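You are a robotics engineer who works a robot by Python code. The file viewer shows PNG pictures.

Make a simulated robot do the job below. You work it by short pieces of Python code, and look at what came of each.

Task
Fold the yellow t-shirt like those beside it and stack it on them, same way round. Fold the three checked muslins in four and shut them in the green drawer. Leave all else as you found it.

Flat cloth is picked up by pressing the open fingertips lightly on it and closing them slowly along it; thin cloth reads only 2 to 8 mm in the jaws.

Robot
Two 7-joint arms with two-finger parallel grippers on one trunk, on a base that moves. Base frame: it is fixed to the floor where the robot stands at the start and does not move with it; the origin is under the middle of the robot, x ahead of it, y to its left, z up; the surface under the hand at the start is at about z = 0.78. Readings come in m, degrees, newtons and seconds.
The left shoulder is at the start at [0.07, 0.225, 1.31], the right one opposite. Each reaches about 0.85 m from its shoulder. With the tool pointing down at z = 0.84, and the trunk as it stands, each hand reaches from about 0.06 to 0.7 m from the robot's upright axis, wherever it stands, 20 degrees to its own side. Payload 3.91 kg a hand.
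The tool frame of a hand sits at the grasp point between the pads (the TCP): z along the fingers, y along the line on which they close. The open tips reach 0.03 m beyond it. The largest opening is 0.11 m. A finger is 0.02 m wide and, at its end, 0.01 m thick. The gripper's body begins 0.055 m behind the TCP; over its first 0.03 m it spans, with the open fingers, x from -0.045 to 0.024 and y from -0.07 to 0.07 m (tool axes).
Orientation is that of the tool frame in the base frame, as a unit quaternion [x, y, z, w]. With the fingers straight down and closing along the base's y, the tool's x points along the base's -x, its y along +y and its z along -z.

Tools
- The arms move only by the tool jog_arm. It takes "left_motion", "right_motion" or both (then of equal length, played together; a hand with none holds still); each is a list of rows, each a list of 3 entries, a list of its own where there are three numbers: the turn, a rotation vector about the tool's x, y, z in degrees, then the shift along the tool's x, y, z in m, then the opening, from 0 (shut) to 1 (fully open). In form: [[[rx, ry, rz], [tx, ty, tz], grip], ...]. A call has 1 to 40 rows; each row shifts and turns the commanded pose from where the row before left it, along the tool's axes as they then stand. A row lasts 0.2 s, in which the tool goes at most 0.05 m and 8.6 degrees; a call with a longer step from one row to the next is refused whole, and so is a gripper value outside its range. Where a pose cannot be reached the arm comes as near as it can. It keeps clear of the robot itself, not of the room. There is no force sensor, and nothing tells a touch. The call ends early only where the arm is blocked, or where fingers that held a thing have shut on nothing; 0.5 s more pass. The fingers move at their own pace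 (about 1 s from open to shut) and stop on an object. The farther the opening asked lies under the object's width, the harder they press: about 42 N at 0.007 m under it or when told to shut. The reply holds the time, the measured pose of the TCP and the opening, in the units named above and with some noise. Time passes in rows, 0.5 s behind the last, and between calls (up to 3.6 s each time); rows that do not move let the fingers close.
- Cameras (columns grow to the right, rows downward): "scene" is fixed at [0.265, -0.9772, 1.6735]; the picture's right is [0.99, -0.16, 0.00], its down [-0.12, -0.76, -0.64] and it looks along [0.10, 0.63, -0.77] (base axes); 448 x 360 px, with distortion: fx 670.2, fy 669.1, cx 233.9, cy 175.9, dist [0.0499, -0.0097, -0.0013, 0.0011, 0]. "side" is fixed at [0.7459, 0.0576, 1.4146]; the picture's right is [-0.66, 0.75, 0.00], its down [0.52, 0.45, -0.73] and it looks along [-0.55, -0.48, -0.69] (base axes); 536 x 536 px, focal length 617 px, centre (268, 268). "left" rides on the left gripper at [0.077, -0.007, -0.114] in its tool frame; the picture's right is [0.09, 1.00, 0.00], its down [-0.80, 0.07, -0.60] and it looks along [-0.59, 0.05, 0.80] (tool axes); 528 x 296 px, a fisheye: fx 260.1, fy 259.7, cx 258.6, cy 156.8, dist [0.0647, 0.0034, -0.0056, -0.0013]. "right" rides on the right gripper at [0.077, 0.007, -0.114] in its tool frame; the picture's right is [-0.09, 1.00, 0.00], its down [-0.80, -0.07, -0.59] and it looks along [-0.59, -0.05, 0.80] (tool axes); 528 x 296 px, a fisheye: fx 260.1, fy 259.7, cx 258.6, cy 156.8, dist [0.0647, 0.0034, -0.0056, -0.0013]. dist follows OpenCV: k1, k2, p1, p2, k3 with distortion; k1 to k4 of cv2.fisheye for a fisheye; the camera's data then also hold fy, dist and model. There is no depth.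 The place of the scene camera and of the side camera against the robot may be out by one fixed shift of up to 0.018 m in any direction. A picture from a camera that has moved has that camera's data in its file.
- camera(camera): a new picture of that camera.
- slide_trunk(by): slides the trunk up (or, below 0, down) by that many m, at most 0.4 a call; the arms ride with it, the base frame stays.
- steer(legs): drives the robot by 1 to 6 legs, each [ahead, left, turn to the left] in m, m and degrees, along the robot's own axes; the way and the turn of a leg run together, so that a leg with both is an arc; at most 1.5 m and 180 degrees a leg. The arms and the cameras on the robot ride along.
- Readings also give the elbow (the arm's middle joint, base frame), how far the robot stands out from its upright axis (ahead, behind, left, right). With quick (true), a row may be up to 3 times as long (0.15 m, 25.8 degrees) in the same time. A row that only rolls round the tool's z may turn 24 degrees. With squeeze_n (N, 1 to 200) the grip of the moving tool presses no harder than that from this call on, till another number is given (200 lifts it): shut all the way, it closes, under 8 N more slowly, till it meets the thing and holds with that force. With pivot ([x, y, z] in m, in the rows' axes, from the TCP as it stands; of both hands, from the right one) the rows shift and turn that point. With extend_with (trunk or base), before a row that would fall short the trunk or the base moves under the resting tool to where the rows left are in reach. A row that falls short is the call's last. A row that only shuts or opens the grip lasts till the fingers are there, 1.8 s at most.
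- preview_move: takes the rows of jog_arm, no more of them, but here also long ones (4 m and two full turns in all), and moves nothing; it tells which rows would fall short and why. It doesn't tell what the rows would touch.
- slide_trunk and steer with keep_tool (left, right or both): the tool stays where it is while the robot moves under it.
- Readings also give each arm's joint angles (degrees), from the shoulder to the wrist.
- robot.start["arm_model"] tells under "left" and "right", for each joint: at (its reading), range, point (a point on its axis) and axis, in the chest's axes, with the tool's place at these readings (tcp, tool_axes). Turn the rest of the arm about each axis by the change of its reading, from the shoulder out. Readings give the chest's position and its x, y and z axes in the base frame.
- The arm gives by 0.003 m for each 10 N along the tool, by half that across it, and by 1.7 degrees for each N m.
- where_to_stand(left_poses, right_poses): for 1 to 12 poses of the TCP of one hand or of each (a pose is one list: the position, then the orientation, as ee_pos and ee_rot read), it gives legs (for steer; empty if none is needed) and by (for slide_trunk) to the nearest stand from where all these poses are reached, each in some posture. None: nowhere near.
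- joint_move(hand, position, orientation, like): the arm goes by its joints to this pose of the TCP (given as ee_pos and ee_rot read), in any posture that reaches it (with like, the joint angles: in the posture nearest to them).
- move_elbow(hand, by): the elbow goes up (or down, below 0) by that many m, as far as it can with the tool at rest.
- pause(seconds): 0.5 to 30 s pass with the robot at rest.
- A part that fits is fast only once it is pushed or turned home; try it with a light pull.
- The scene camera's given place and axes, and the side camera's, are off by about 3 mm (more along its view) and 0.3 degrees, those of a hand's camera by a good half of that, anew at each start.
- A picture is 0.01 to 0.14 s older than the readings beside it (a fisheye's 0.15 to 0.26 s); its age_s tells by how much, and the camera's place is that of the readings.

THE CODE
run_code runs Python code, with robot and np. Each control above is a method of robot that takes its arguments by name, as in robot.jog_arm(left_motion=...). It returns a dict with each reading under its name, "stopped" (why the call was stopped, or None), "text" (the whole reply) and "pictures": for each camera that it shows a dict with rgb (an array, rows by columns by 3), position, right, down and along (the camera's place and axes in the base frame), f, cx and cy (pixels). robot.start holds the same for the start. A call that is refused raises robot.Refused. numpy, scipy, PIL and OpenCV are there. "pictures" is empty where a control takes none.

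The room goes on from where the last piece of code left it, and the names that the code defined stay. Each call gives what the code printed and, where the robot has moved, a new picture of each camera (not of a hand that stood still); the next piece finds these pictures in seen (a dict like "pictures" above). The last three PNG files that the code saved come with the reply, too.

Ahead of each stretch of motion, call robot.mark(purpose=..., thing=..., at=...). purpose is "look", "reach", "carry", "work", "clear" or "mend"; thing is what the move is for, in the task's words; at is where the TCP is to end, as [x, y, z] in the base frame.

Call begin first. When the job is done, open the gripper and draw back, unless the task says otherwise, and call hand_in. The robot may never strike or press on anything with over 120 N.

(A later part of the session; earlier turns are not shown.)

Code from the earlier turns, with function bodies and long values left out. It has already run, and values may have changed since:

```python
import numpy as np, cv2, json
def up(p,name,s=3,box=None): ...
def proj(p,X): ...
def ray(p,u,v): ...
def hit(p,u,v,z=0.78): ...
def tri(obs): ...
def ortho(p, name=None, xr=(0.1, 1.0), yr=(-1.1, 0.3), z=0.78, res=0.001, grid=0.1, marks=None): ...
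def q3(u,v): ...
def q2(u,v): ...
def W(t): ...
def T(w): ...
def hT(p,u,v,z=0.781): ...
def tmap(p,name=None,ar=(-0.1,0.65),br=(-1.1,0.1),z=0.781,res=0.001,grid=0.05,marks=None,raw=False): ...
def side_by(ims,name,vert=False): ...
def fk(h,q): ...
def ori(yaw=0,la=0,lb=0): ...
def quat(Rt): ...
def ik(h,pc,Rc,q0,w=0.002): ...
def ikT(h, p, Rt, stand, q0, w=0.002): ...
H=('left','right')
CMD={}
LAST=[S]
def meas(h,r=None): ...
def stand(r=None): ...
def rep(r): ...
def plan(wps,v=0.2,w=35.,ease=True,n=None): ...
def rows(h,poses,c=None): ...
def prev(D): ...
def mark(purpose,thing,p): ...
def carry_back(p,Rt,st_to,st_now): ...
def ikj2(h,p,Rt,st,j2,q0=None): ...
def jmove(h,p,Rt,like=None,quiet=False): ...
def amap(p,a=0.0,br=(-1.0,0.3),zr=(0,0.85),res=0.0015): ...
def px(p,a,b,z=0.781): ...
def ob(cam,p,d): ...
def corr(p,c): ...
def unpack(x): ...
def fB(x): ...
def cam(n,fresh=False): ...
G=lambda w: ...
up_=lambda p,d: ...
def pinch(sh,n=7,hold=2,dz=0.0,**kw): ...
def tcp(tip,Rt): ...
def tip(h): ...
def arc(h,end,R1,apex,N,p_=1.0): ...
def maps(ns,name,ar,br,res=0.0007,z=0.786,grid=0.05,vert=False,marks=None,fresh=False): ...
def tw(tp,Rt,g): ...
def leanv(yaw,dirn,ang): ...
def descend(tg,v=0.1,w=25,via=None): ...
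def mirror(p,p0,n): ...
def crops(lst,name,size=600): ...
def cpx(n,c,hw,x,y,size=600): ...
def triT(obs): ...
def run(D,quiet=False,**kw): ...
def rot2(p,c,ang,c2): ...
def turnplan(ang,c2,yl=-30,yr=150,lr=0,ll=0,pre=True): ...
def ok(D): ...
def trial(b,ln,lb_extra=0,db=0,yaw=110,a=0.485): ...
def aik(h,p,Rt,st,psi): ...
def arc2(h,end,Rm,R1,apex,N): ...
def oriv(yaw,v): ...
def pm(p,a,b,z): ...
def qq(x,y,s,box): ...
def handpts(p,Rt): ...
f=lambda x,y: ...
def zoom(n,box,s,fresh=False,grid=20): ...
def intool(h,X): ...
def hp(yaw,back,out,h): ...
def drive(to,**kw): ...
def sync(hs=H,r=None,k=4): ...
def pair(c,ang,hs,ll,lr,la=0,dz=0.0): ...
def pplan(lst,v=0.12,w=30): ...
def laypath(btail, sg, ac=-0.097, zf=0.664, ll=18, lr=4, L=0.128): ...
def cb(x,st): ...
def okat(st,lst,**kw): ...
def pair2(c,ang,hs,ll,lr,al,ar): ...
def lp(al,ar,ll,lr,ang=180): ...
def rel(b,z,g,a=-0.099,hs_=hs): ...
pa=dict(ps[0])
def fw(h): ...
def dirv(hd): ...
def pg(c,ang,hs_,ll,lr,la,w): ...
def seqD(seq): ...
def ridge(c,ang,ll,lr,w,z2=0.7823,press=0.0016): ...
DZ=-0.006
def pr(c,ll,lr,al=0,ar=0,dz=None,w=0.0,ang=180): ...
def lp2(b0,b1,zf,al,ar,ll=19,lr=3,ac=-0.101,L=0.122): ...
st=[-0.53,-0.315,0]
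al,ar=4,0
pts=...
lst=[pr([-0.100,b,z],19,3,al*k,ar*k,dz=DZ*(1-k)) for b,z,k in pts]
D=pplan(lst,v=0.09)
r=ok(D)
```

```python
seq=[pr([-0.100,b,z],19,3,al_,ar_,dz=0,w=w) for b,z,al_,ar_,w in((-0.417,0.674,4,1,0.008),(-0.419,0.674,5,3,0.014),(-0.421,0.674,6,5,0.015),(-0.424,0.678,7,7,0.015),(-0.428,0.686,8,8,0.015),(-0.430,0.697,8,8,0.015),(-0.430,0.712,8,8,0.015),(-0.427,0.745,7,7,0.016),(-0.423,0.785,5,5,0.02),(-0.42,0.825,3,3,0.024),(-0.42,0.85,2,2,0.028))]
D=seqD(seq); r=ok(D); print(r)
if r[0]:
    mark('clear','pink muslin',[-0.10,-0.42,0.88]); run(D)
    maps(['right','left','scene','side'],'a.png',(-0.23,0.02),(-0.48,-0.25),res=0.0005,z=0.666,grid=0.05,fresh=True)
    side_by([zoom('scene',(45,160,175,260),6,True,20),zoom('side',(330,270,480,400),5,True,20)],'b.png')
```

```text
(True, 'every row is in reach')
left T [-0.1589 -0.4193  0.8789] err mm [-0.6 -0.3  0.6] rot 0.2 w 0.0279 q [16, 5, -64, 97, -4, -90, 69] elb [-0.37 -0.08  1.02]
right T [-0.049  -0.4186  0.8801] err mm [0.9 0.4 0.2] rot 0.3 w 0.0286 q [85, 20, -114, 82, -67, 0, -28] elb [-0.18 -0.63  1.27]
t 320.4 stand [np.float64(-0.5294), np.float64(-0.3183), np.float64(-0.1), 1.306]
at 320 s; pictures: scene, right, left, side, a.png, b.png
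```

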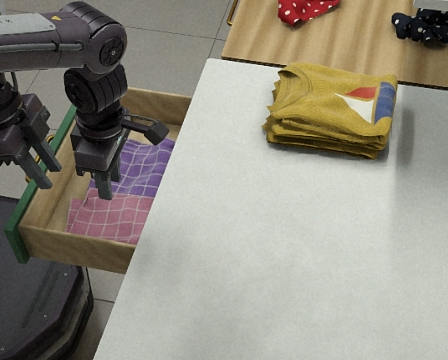

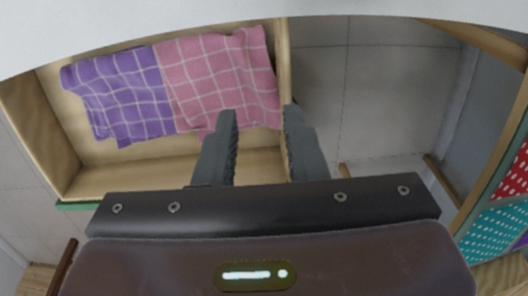

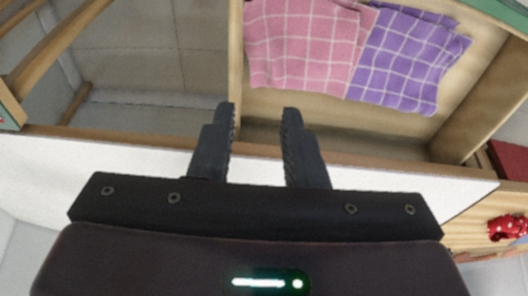

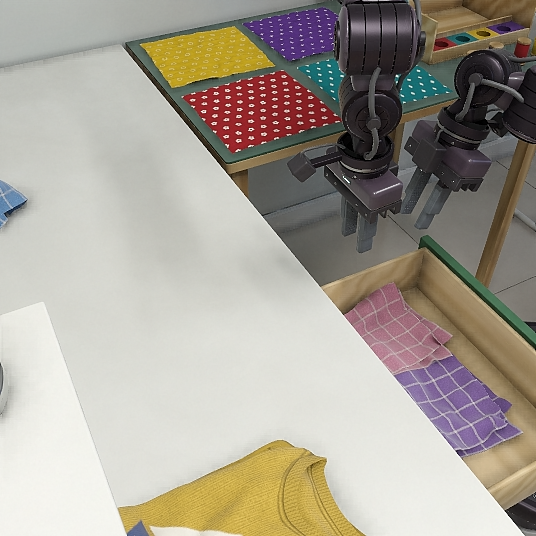

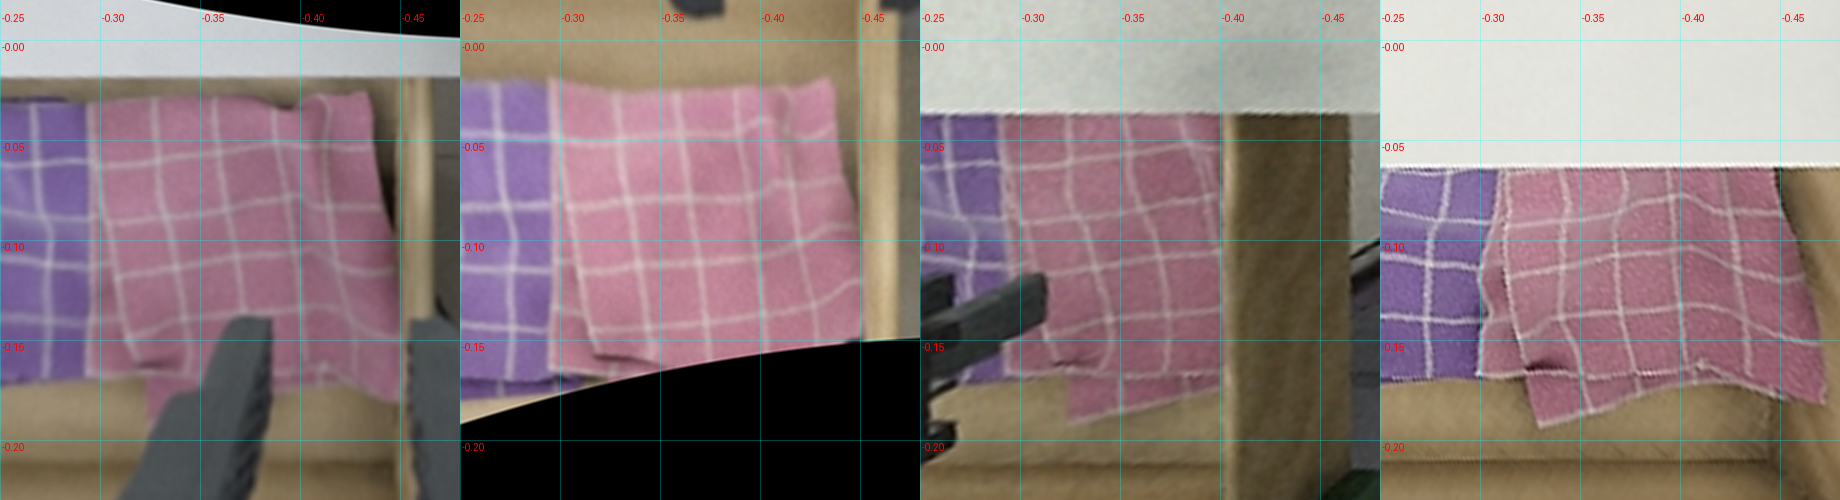

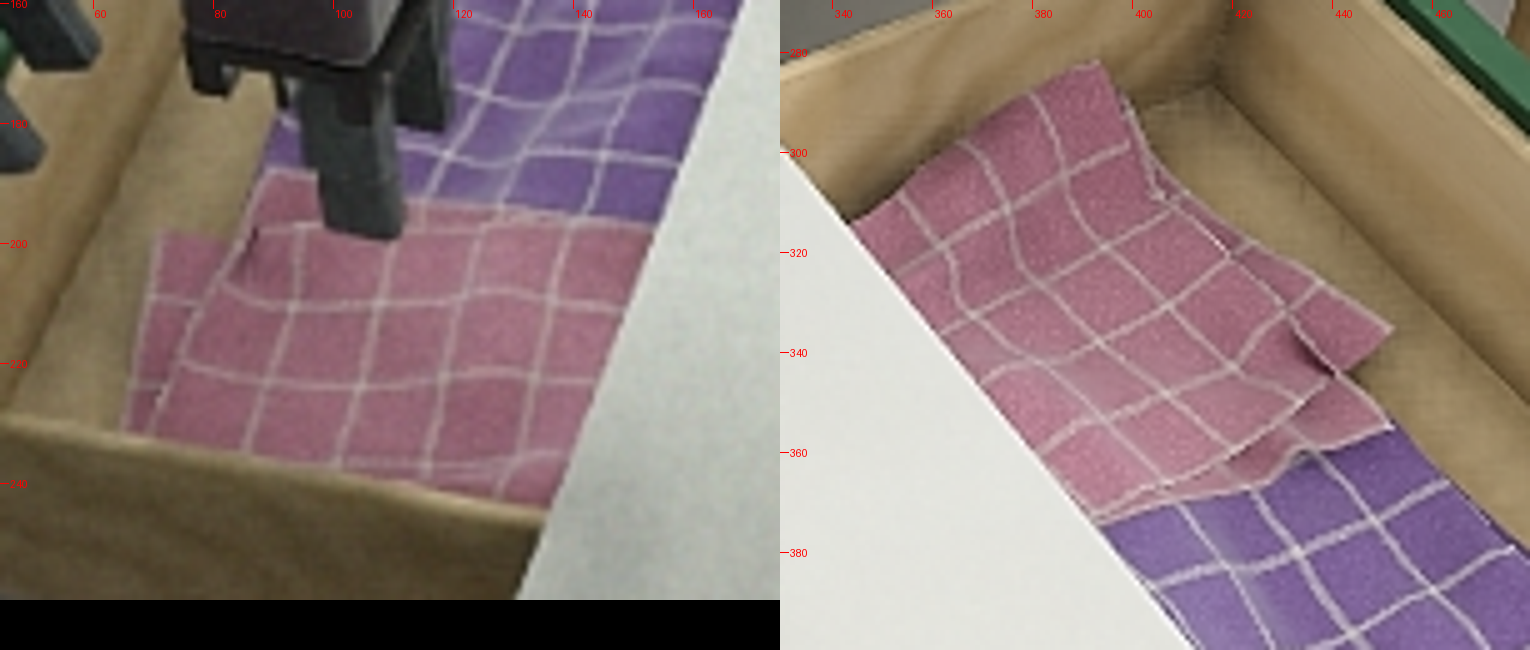

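```python
cands=[]
def scan(nm,x,d=0):
    if isinstance(x,dict) and 'rgb' in x and 'position' in x:
        uv=proj(x,W([0.42,-0.82,0.79])); h_,w_=np.asarray(x['rgb']).shape[:2]
        if 0<uv[0]<w_ and 0<uv[1]<h_:
            dist=np.linalg.norm(T(x['position'])-[0.42,-0.82,0.79]); px_=np.asarray(x['rgb'])[int(uv[1]),int(uv[0])].astype(int)
            if px_[2]>px_[0]+15: cands.append((round(dist,2),nm,x))
    elif d<2 and isinstance(x,dict):
        for k_,v_ in list(x.items()): scan(nm+'.'+str(k_),v_,d+1)
    elif d<2 and isinstance(x,(list,tuple)) and len(x)<20:
        for k_,v_ in enumerate(x): scan(nm+'.'+str(k_),v_,d+1)
for k_,v_ in list(globals().items()):
    if not k_.startswith('__') and k_!='cands': scan(k_,v_)
cands.sort(key=lambda c:c[0]); print([(c[0],c[1]) for c in cands])
if cands: side_by([tmap(c[2],ar=(0.28,0.58),br=(-1.0,-0.68),z=0.788,res=0.0006) for c in cands[:3]],'a.png')
```

```text
[(np.float64(0.34), 'P2.right'), (np.float64(0.51), 'S.pictures.right'), (np.float64(0.51), 'P0.right'), (np.float64(0.51), 'rt'), (np.float64(0.51), 'cl'), (np.float64(0.53), 'r_'), (np.float64(0.54), 'l2'), (np.float64(0.54), 'obs.1.0'), (np.float64(0.64), 'obs.0.0')]
at 320 s; pictures: a.png
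```

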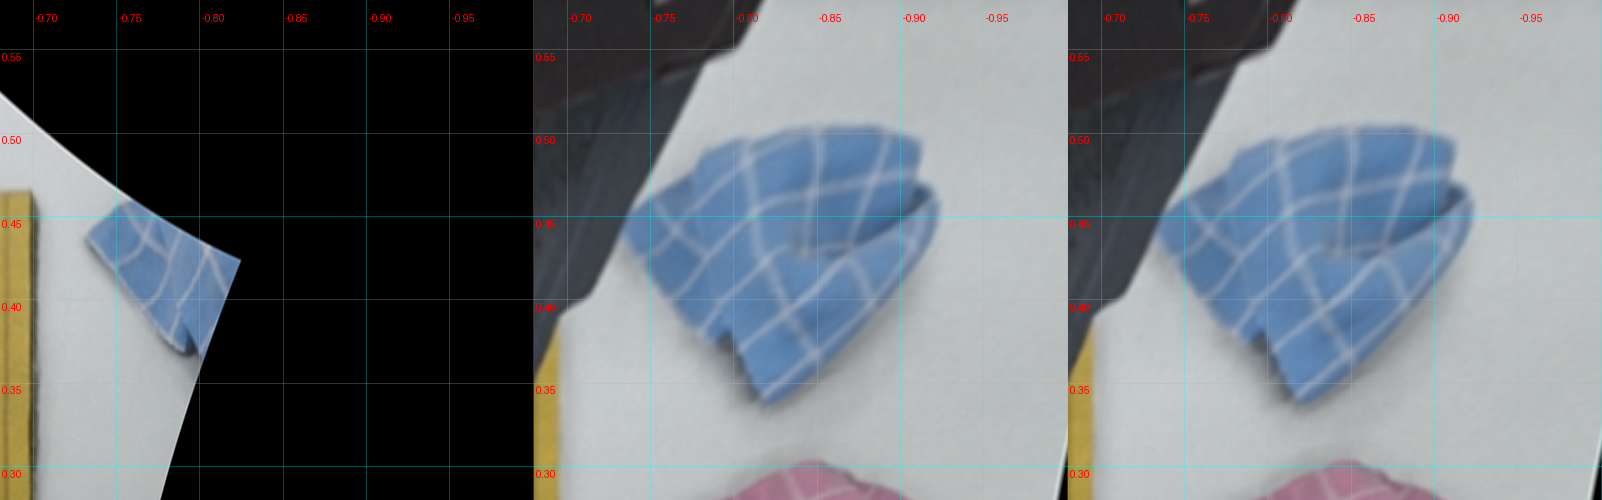

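```python
ims=[]
for d_,nm,x in cands:
    if nm in('P0.right','cl','r_','l2','obs.0.0'):
        uv=proj(x,W([0.42,-0.82,0.79])); u,v=int(uv[0]),int(uv[1]); print(nm,T(x['position']).round(2),u,v)
        ims.append(zoom(x,(u-60,v-48,u+60,v+48),5,False,10))
ims.append(zoom(pa,(0,150,80,246),5,False,10))
side_by(ims[:3],'a.png'); side_by(ims[3:],'b.png')
```

```text
P0.right [ 0.13 -0.58  1.14] 82 136
cl [ 0.04 -0.51  0.93] 58 187
r_ [ 0.02 -0.54  1.01] 431 183
l2 [ 0.21 -0.33  0.9 ] 453 74
obs.0.0 [ 0.21 -0.24  0.95] 399 62
at 320 s; pictures: a.png, b.png
```

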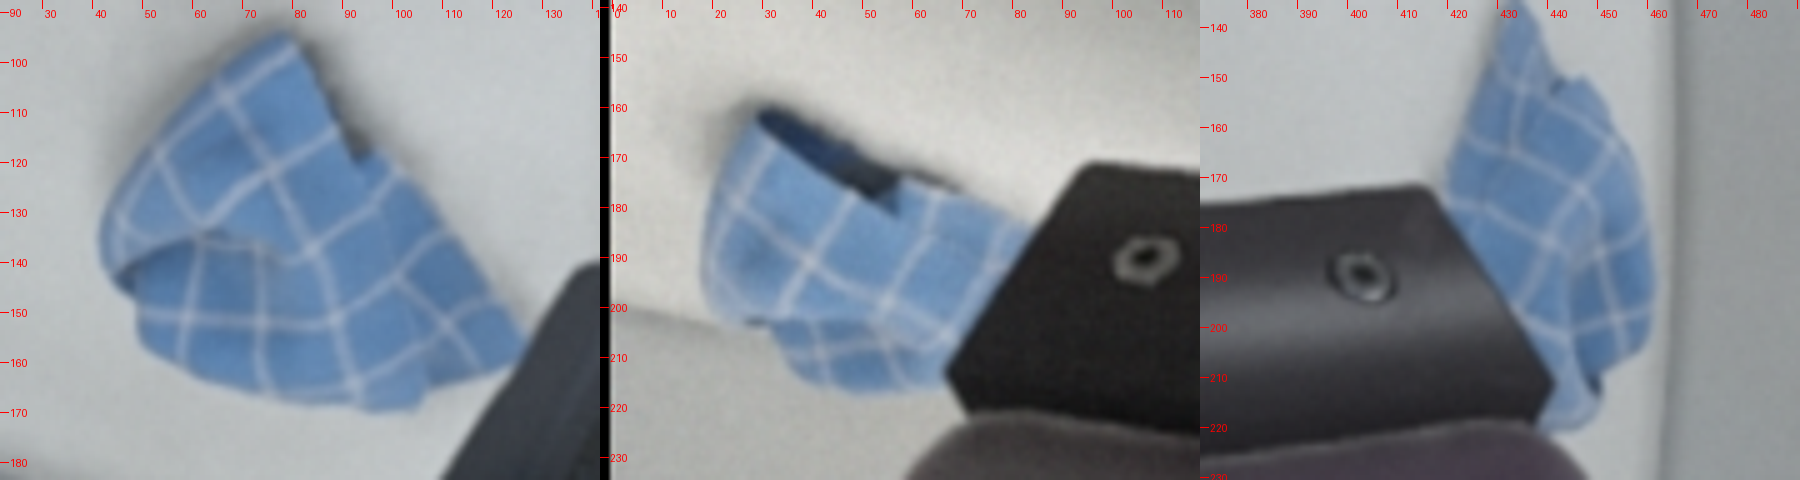

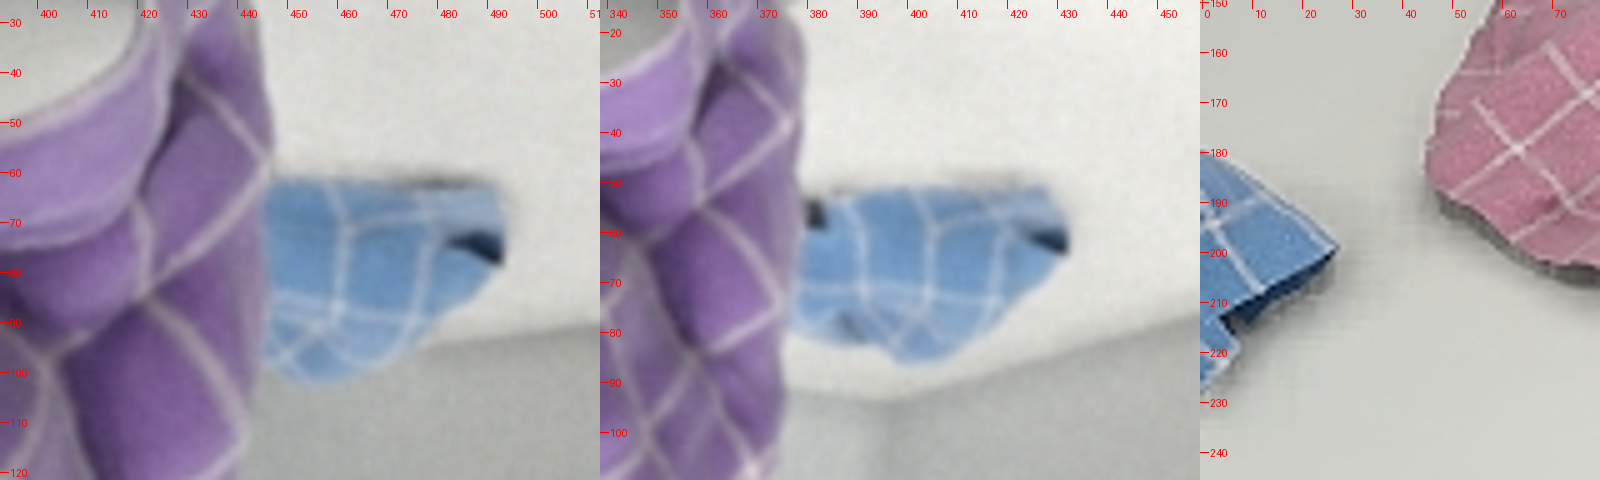

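```python
cK=np.array([0.441,-0.733]); eK=dirv(-52); nK=dirv(-142)
s0=stand()
for st in([-0.245,-0.485,-15],[-0.245,-0.485,-20],[-0.24,-0.49,-10]):
  print(st,[ (fw(h)[0]+0.03*fw(h)[1][:,2]).round(3) for h in H])
  for lnK,ex in((30,0),(36,0),(42,0),(32,8)):
    RK=oriv(-52,-lnK*eK+ex*nK); tK=np.r_[cK+0.018*eK+0.007*nK,0.786]
    RW=oriv(st[2]+110,30*dirv(st[2]-90)); tW=np.r_[np.array(st[:2])+0.42*dirv(st[2])+0.25*dirv(st[2]-90),0.88]
    RmR=oriv(st[2]+145,15*dirv(st[2]-90)); tmR=np.r_[np.array(st[:2])+0.45*dirv(st[2])+0.2*dirv(st[2]-90),0.87]
    lst=[(tw([0.25,-0.68,0.87],oriv(-35,28*dirv(150)),G(.028)),tw(tmR,RmR,G(.03))),(tw(up_(tK,0.06),RK,G(.03)),tw(tW,RW,G(.03))),(tw(tK,RK,G(.03)),tw(tW,RW,G(.03))),(tw(up_(tK,0.12)+[-0.04,0.03,0],RK,0),tw(tW,RW,G(.03)))]
    r=okat(st,lst,v=0.2,w=40); print('  ',lnK,ex,r[0],'' if r[0] else r[1][:130],ikj2('left',*tw(tK,RK,0)[:2],[*st,1.306],0,q0=[40,0,-40,40,-40,-40,30])[:2])
```

```text
[-0.245, -0.485, -15] [array([ 0.097, -0.681,  0.85 ]), array([ 0.191, -0.706,  0.85 ])]
   30 0 False left hand would fall short: row 13, 14, 15, 16 (row 13: the arm would meet the robot's body; short by 0.014 m and 1.0 degrees; ano (array([ 55. , -19.8,   0.2,   7. ,  -0. , -30.7, -23.5]), 0.0411)
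   36 0 False left hand would fall short: row 13, 14, 15, 16 (row 13: the arm would meet the robot's body; short by 0.003 m and 0.0 degrees; ano (array([ 53.8, -19.6,   6.6,   7. ,  -0. , -25.8, -29.7]), 0.0344)
   42 0 False left hand would fall short: row 14, 15, 16 (row 14: the arm is stretched; short by 0.004 m and 1.0 degrees; another posture of the (array([ 52.5, -19.6,  17.1,   7. ,  -0.1, -20.9, -40.1]), 0.0291)
   32 8 False left hand would fall short: row 13, 14, 15, 16 (row 13: the arm is stretched; short by 0.008 m and 1.0 degrees; another posture of (array([ 54. , -20.3, -16.7,   7. ,  -0.1, -26.9, -10.4]), 0.0357)
[-0.245, -0.485, -20] [array([ 0.079, -0.71 ,  0.85 ]), array([ 0.17 , -0.743,  0.85 ])]
   30 0 False left hand would fall short: row 14, 15, 16 (row 14: the arm is stretched; short by 0.006 m and 1.0 degrees; another posture of the (array([ 55.5, -15.6,   3.2,   7. ,  -0. , -32.1, -23.6]), 0.0258)
   36 0 False left hand would fall short: row 15, 16 (row 15: the arm is stretched; short by 0.009 m and 0.0 degrees; another posture of the arm (array([ 54.2, -15.4,   9.9,   7. ,  -0.1, -26.9, -30.1]), 0.0186)
   42 0 False left hand would fall short: row 16 (row 16: the arm is stretched; short by 0.025 m and 0.0 degrees; another posture of the arm rea (array([ 52.9, -15.5,  21.2,   7. ,  -0.1, -21.7, -41.2]), 0.0129)
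   32 8 False left hand would fall short: row 15, 16 (row 15: the arm is stretched; short by 0.012 m and 0.0 degrees; another posture of the arm (array([ 54.5, -16.3, -14.2,   7. ,  -0.1, -28. ,  -9.9]), 0.02)
[-0.24, -0.49, -10] [array([ 0.118, -0.656,  0.85 ]), array([ 0.213, -0.672,  0.85 ])]
   30 0 False left hand would fall short: row 12, 13, 14, 15, 16 (row 12: the arm would meet the robot's body; short by 0.013 m and 1.0 degrees; (array([ 53.3, -21. , -18.3,   9.5,  -9.4, -29.5,  -5.7]), 0.052)
   36 0 False left hand would fall short: row 13, 14, 15, 16 (row 13: the arm is stretched; short by 0.024 m and 3.0 degrees; another posture of (array([ 52.4, -21. , -14.3,   8.6,  -8.4, -24.4, -10.1]), 0.0455)
   42 0 False left hand would fall short: row 13, 14, 15, 16 (row 13: the arm is stretched; short by 0.011 m and 1.0 degrees; another posture of (array([ 51.4, -21. ,  -8.3,   7.7,  -7.8, -19.3, -16.5]), 0.0404)
   32 8 False left hand would fall short: row 12, 13, 14, 15, 16 (row 12: the arm would meet the robot's body; short by 0.007 m and 1.0 degrees; (array([ 52.2, -21. , -35.5,  10.9,  -8. , -26.3,   7.1]), 0.0467)
at 320 s; pictures: scene, side
```

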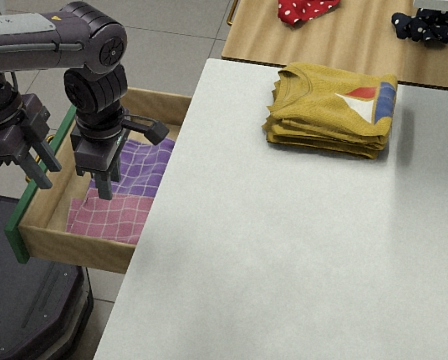

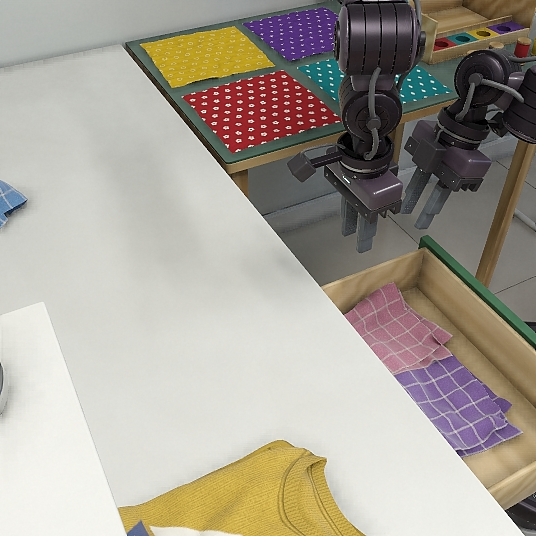

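```python
for st in([-0.25,-0.49,-28],[-0.255,-0.495,-34],[-0.26,-0.50,-40]):
  print(st,[ (fw(h)[0]+0.03*fw(h)[1][:,2]).round(3) for h in H])
  for lnK,ex in((24,0),(30,0),(36,0),(42,0)):
    RK=oriv(-52,-lnK*eK+ex*nK); tK=np.r_[cK+0.018*eK+0.007*nK,0.786]
    RW=oriv(st[2]+110,30*dirv(st[2]-90)); tW=np.r_[np.array(st[:2])+0.45*dirv(st[2])+0.18*dirv(st[2]-90),0.88]
    RmR=oriv(st[2]+145,15*dirv(st[2]-90)); tmR=np.r_[np.array(st[:2])+0.46*dirv(st[2])+0.15*dirv(st[2]-90),0.87]
    lst=[(tw([0.23,-0.73,0.87],oriv(-42,28*dirv(140)),G(.028)),tw(tmR,RmR,G(.03))),(tw(up_(tK,0.06),RK,G(.03)),tw(tW,RW,G(.03))),(tw(tK,RK,G(.03)),tw(tW,RW,G(.03))),(tw(up_(tK,0.12)+[-0.04,0.03,0],RK,0),tw(tW,RW,G(.03)))]
    r=okat(st,lst,v=0.2,w=40); print('  ',lnK,ex,r[0],'' if r[0] else r[1][:130],ikj2('left',*tw(tK,RK,0)[:2],[*st,1.306],0,q0=[40,0,-40,40,-40,-40,30])[:2])
```

```text
[-0.25, -0.49, -28] [array([ 0.039, -0.758,  0.85 ]), array([ 0.125, -0.804,  0.85 ])]
   24 0 False left hand would fall short: row 16 (row 16: the arm is stretched; short by 0.023 m and 0.0 degrees; another posture of the arm rea (array([ 57.1,  -8.4,   4.3,   7. ,  -0. , -39.8, -20.9]), 0.0119)
   30 0 True  (array([ 56. ,  -8.1,   9.3,   7. ,  -0.1, -34.7, -25.5]), 0.0028)
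   36 0 True  (array([ 53.2,  -1.1, -30.6,  13.3, -22.7, -22.2,  20.3]), 0.0)
   42 0 True  (array([ 42.9,   0. , -17.7,  26.8, -17.7, -24.4,   7.5]), 0.0)
[-0.255, -0.495, -34] [array([ 0.004, -0.792,  0.85 ]), array([ 0.085, -0.846,  0.85 ])]
   24 0 True  (array([ 50.7,   0. ,  -2.4,  18.6, -11.8, -45.6,  -6. ]), 0.0)
   30 0 True  (array([ 41.8,   0. ,   0.6,  31.7, -12.1, -44.4,  -7.9]), 0.0)
   36 0 True  (array([ 36.5,   0. ,   2.5,  38.1, -13.4, -39.8,  -8.6]), 0.0)
   42 0 True  (array([ 32.5,   0. ,   4. ,  41.7, -14.9, -33.8,  -9.3]), 0.0)
[-0.26, -0.5, -40] [array([-0.033, -0.822,  0.85 ]), array([ 0.041, -0.885,  0.85 ])]
   24 0 True  (array([ 39.3,   0. ,  13.9,  38.3,  -1.4, -54.8, -23.2]), 0.0)
   30 0 True  (array([ 34. ,   0. ,  14.8,  44.7,  -7. , -50.6, -19.8]), 0.0)
   36 0 True  (array([ 29.9,   0. ,  15.8,  48.8, -11.5, -45. , -17.6]), 0.0)
   42 0 True  (array([ 26.7,   0. ,  17. ,  51.1, -15.1, -38.4, -16.4]), 0.0)
at 320 s; pictures: scene, side
```

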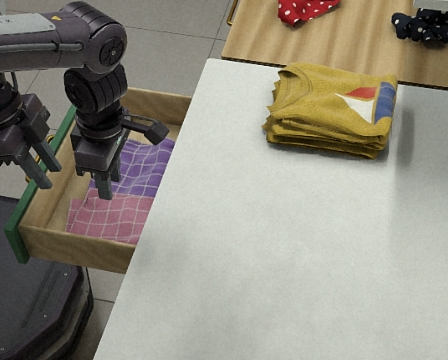

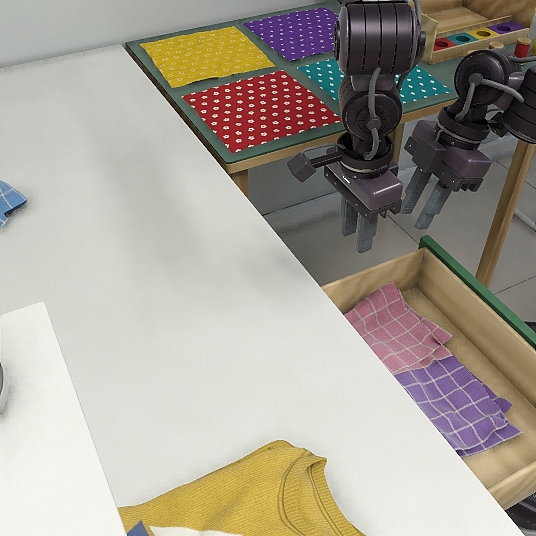

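```python
cd=cam('side',True); o_=T(cd['position'])
for u,v in((517,312),(437,240),(490,60),(536,220)):
    d=hT(cd,u,v,0.5)-o_; print(u,v,(o_+d*(-0.329-o_[0])/d[0]).round(3))
st=[-0.262,-0.492,-34]; lnK=32
def rel_(st,x,y,z): return np.r_[np.array(st[:2])+x*dirv(st[2])+y*dirv(st[2]+90),z]
RK=oriv(-52,-lnK*eK); tK=np.r_[cK+0.018*eK+0.007*nK,0.786]
for lw in(45,58):
    RW=oriv(st[2]+90,lw*dirv(st[2]-100)); tW=rel_(st,0.45,-0.17,0.92)
    RmR=oriv(st[2]+135,25*dirv(st[2]-95)); tmR=rel_(st,0.46,-0.15,0.885)
    lst=[(tw([0.23,-0.745,0.87],oriv(-42,26*dirv(140)),G(.028)),tw(tmR,RmR,G(.03))),(tw(up_(tK,0.06),RK,G(.03)),tw(tW,RW,G(.04))),(tw(tK,RK,G(.03)),tw(tW,RW,G(.04))),(tw(up_(tK,0.12)+[-0.04,0.03,0],RK,0),tw(tW,RW,G(.04)))]
    for lh in(45,60):
        l2_=lst+[(tw(rel_(st,0.47,0.04,1.19),oriv(st[2]-75,lh*dirv(st[2]+105)),0),tw(tW,RW,G(.04)))]
        r=okat(st,l2_,v=0.2,w=40); print(lw,lh,r[0],'' if r[0] else r[1][:160])
```

```text
517 312 [-0.329 -0.325  0.656]
437 240 [-0.329 -0.534  0.655]
490 60 [-0.329 -0.517  1.015]
536 220 [-0.329 -0.353  0.832]
45 45 True 
45 60 True 
58 45 True 
58 60 True
at 320 s; pictures: scene, side
```

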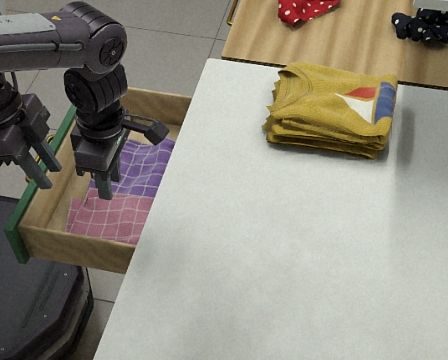

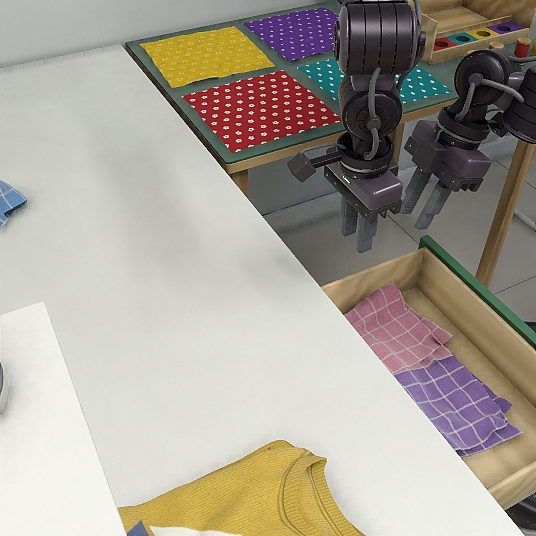

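```python
mark('reach','blue muslin',tcp(tK,RK))
drive(st); sync(); sn=stand()
lw=55
RW=oriv(sn[2]+90,lw*dirv(sn[2]-100)); tW=rel_(sn,0.45,-0.17,0.92)
RmR=oriv(sn[2]+135,25*dirv(sn[2]-95)); tmR=rel_(sn,0.46,-0.15,0.885)
lst=[(tw([0.23,-0.755,0.87],oriv(-42,26*dirv(140)),G(.028)),tw(tmR,RmR,G(.03))),(tw(up_(tK,0.05)+[-0.012,0.015,0],RK,G(.032)),tw(tW,RW,G(.04)))]
D=pplan(lst,v=0.2,w=42); r=ok(D); print(r,len(D['left']))
if r[0]: run(D)
maps(['left','right'],'a.png',(0.30,0.56),(-0.96,-0.68),res=0.0005,z=0.784,fresh=True)
zoom('left',(100,0,420,200),4,True,20).save('b.png')
```

```text
left T [-0.0087 -0.776   0.879 ] err mm [ 0.6 -0.9  0.7] rot 0.4 w 0.0279 q [16, 5, -64, 97, -4, -90, 69] elb [-0.   -0.38  1.02]
right T [ 0.0837 -0.8354  0.8812] err mm [ 1.9 -1.7  1.3] rot 0.5 w 0.0286 q [85, 20, -114, 82, -67, 0, -28] elb [-0.13 -0.94  1.27]
t 323.1 stand [np.float64(-0.2667), np.float64(-0.4894), np.float64(-32.9), 1.3061]
(True, 'every row is in reach') 15
left T [ 0.4261 -0.7246  0.8598] err mm [ 1.3 -0.6 -1.6] rot 0.3 w 0.0309 q [37, 10, -14, 50, -31, -47, 22] elb [ 0.11 -0.41  1.08]
right T [ 0.0028 -0.8957  0.9366] err mm [ 0.7 -1.1 -0.6] rot 0.3 w 0.0385 q [57, 72, -89, 101, -29, 29, 30] elb [-0.4  -1.    1.25]
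t 327.2 stand [np.float64(-0.2665), np.float64(-0.4896), np.float64(-32.9), 1.3064]
at 327 s; pictures: scene, right, left, side, a.png, b.png
```

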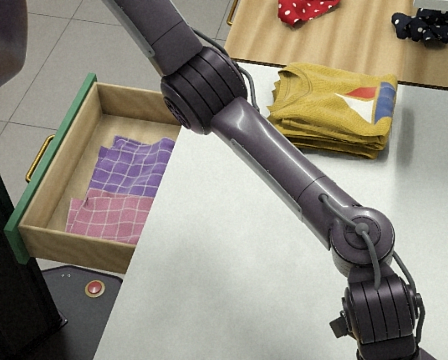

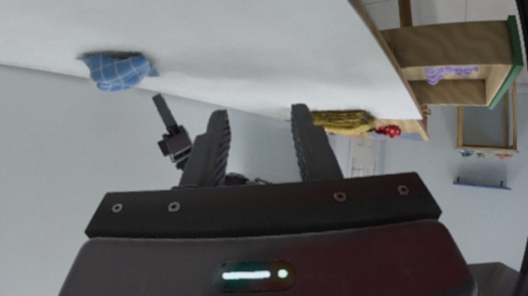

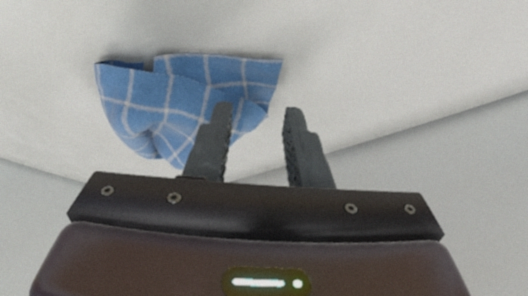

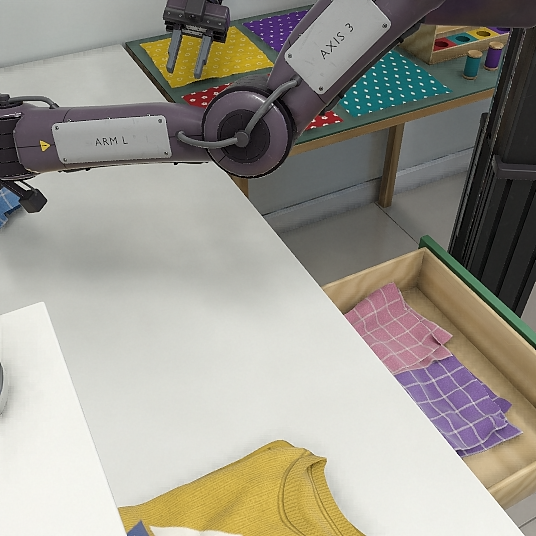

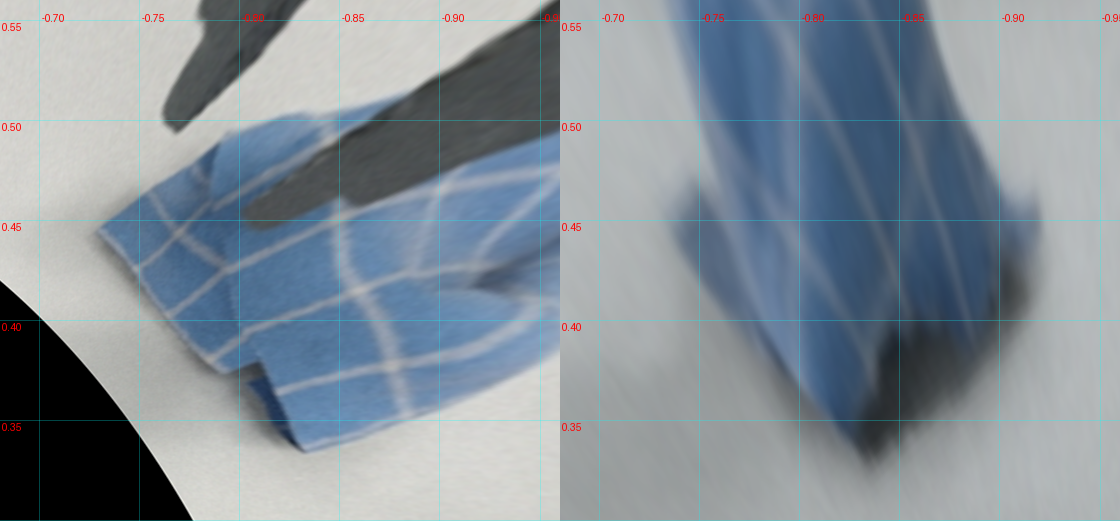

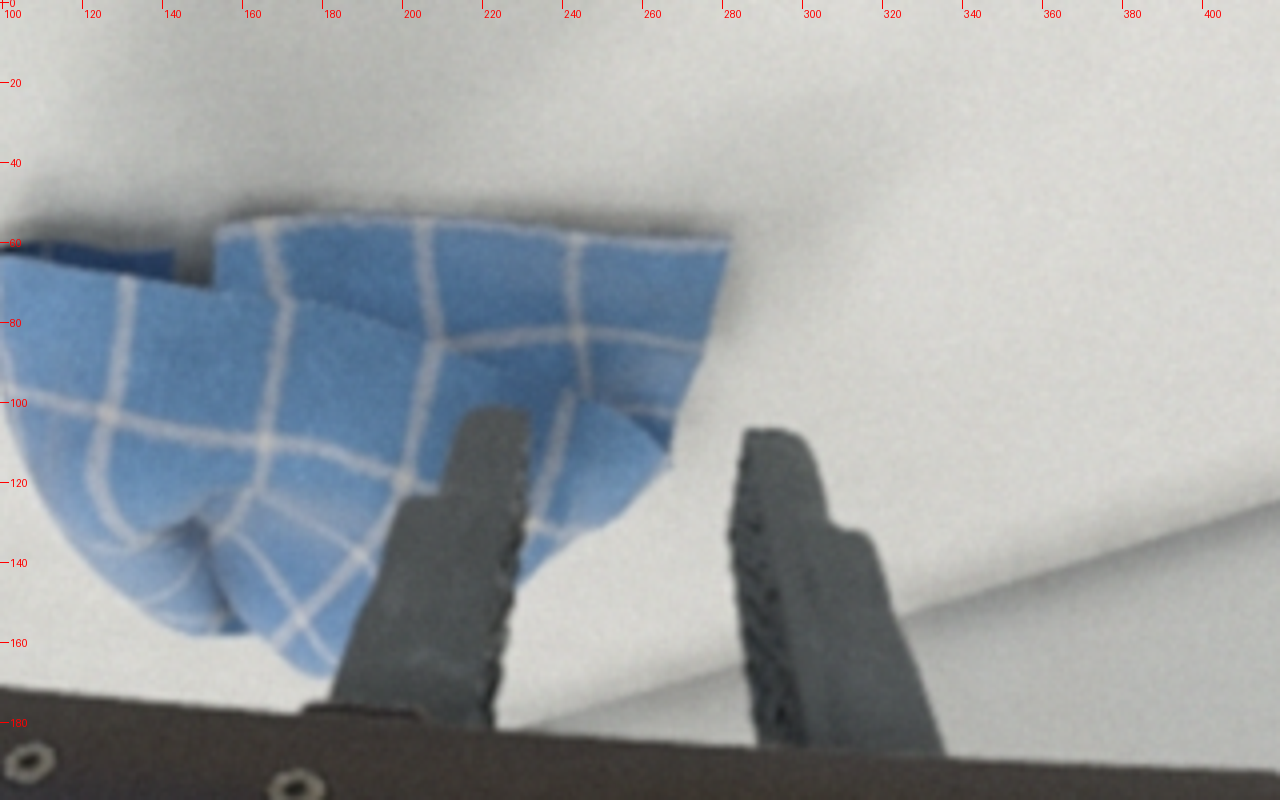

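```python
cl,cr=cam('left',True),cam('right',True)
p2r=[c[2] for c in cands if c[1]=='P2.right'][0]
print(triT([(cl,282,59),pm(p2r,0.439,-0.731,0.788)]))
print(triT([(cl,282,59),(cr,160,74.5)]))
for z in(0.781,0.785,0.789): print(z,hT(cl,282,59,z),hT(cl,275.5,86,z),hT(cl,243,58,z),hT(cl,205,54,z))
zoom(cr,(120,45,180,100),10,False,10).save('a.png')
```

```text
(array([ 0.4468, -0.7299,  0.7813]), array([0.0002, 0.0002]))
(array([ 0.4477, -0.7308,  0.7794]), array([0.0004, 0.0004]))
0.781 [ 0.4468 -0.7299  0.781 ] [ 0.4671 -0.7564  0.781 ] [ 0.4263 -0.7498  0.781 ] [ 0.4032 -0.766   0.781 ]
0.785 [ 0.4437 -0.727   0.785 ] [ 0.4634 -0.7527  0.785 ] [ 0.4238 -0.7463  0.785 ] [ 0.4014 -0.762   0.785 ]
0.789 [ 0.4406 -0.7241  0.789 ] [ 0.4598 -0.749   0.789 ] [ 0.4213 -0.7428  0.789 ] [ 0.3996 -0.758   0.789 ]
at 327 s; pictures: a.png
```

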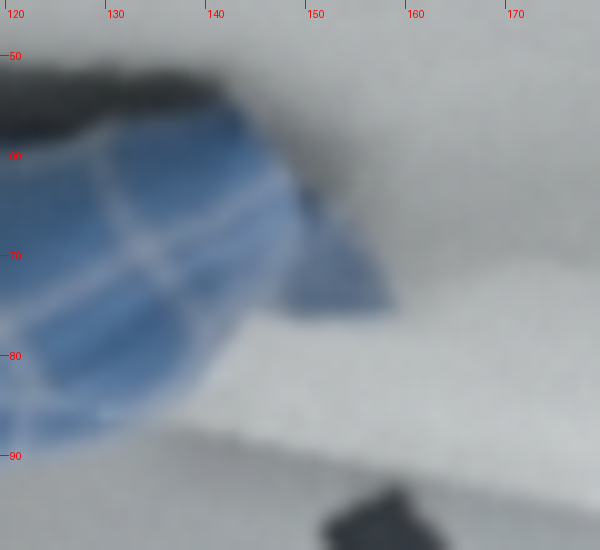

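```python
cK=np.array([0.4452,-0.7285]); tK=np.r_[cK+0.019*eK+0.0075*nK,0.7813+0.01*np.sin(np.radians(lnK))-0.0014]
D=descend({'left':(tK,RK,G(0.03))},v=0.09); r=ok(D); print(r)
if r[0]:
    run(D); a1=[zoom('left',(180,40,340,160),4,True,20)]
    try: pinch({'left':0.008*nK},n=6)
    except RuntimeError: run({'left':[(CMD['left'][0],CMD['left'][1],0.0)]})
    side_by(a1+[zoom('left',(180,40,340,160),4,True,20)],'a.png')
```

```text
(True, 'every row is in reach')
left T [ 0.4442 -0.7377  0.8116] err mm [ 3.  -2.2  1. ] rot 0.3 w 0.0309 q [49, 5, -16, 21, -23, -33, 12] elb [ 0.13 -0.45  1.13]
right T [ 0.0029 -0.8955  0.9362] err mm [ 0.8 -0.9 -1. ] rot 0.3 w 0.0385 q [57, 71, -89, 101, -29, 29, 30] elb [-0.4  -1.    1.25]
t 328.8 stand [np.float64(-0.2665), np.float64(-0.4896), np.float64(-32.9), 1.3065]
left T [ 0.4396 -0.7424  0.8117] err mm [ 4.7 -2.   1.1] rot 0.4 w 0.0021 q [48, 4, -17, 24, -22, -34, 13] elb [ 0.12 -0.45  1.12]
right T [ 0.003  -0.8954  0.9362] err mm [ 0.9 -0.8 -1. ] rot 0.3 w 0.0385 q [57, 71, -89, 101, -29, 29, 30] elb [-0.4  -1.    1.25]
t 330.4 stand [np.float64(-0.2665), np.float64(-0.4896), np.float64(-32.9), 1.3064]
at 330 s; pictures: scene, left, side, a.png
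```

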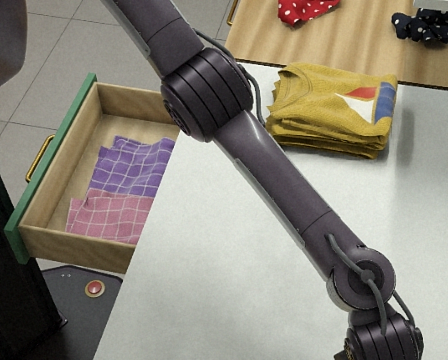

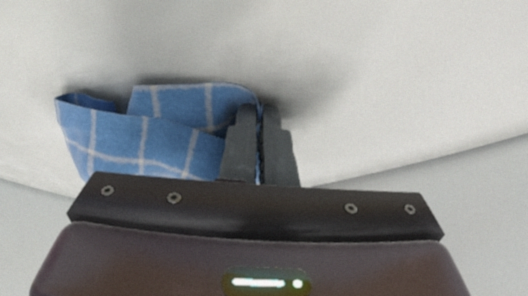

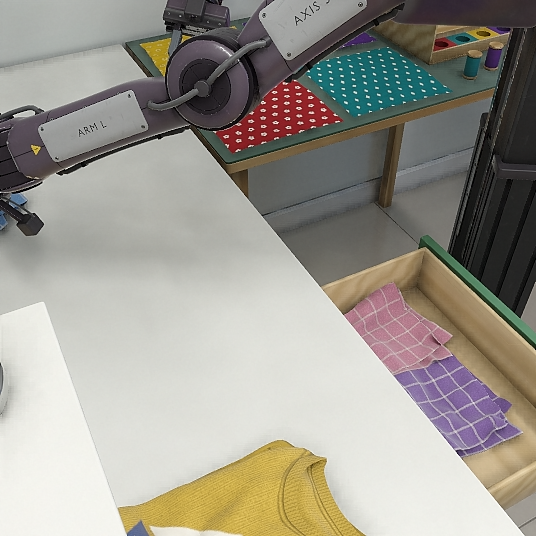

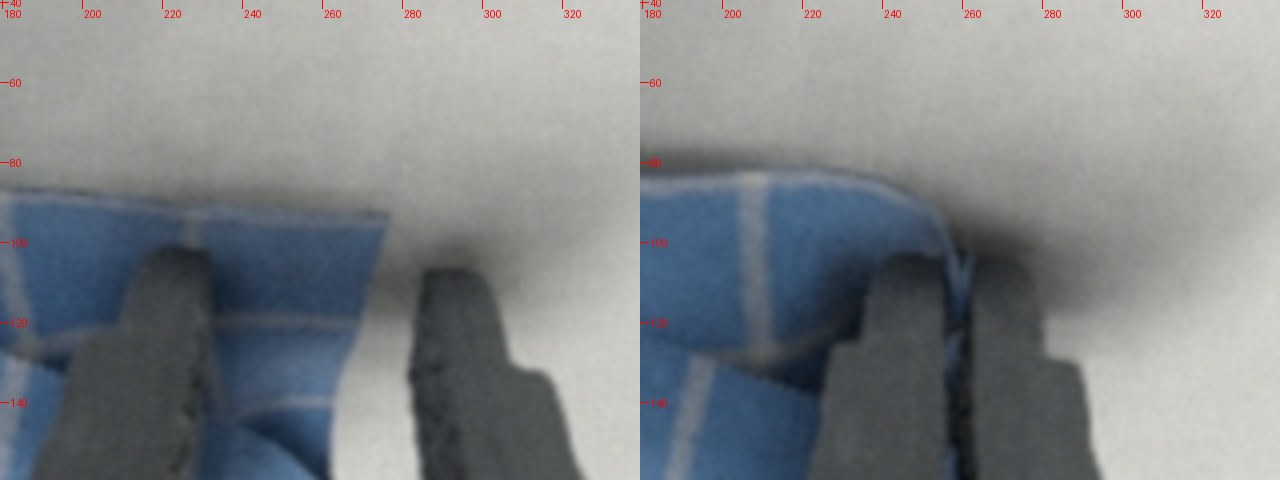

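```python
RHg=oriv(sn[2]-78,52*dirv(sn[2]+102)); tH=rel_(sn,0.47,0.03,1.19)
D=plan({'left':[tw(tip('left')+[-0.008,0.004,0.035],RK,0),tw([0.33,-0.73,1.0],oriv(-75,40*dirv(108)),0),tw(tH,RHg,0)]},v=0.2,w=35); r=ok(D); print(r,len(D['left']))
if r[0]:
    mark('carry','blue muslin',[0.19,-0.42,1.21]); run(D)
    if LAST[0]['left_gripper_width']>0.0005:
        drive([-0.275,-0.478,0]); sync(); print(tip('left'),tip('right'))
side_by([zoom('scene',(130,0,400,330),3,True,20),zoom('side',(40,0,320,330),3,True,20)],'a.png')
zoom('right',(80,0,440,296),3,True,20).save('b.png')
```

```text
(True, 'every row is in reach') 15
left T [ 0.1542 -0.6979  1.2077] err mm [ 1.6 -0.5 -0.8] rot 0.1 w 0.0021 q [58, 46, -34, 116, -77, 9, 75] elb [ 0.19 -0.27  1.21]
right T [ 0.0033 -0.8954  0.9362] err mm [ 1.2 -0.8 -1. ] rot 0.4 w 0.0385 q [59, 71, -92, 101, -28, 30, 30] elb [-0.4  -1.    1.25]
t 334.2 stand [np.float64(-0.2665), np.float64(-0.4896), np.float64(-32.9), 1.306]
left T [ 0.1927 -0.425   1.2079] err mm [-4.4 -0.3 -0.6] rot 0.1 w 0.0021 q [58, 46, -34, 116, -77, 8, 75] elb [-0.01 -0.04  1.21]
right T [ 0.1738 -0.6722  0.9361] err mm [-4.7 -0.1 -1.1] rot 0.1 w 0.0385 q [59, 72, -92, 101, -28, 30, 30] elb [-0.1  -0.98  1.25]
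t 336.8 stand [np.float64(-0.2676), np.float64(-0.4795), np.float64(0.2), 1.306]
[ 0.19763375 -0.44803961  1.18938998] [ 0.17796315 -0.64794153  0.91887662]
at 339 s; pictures: scene, right, left, side, a.png, b.png
```

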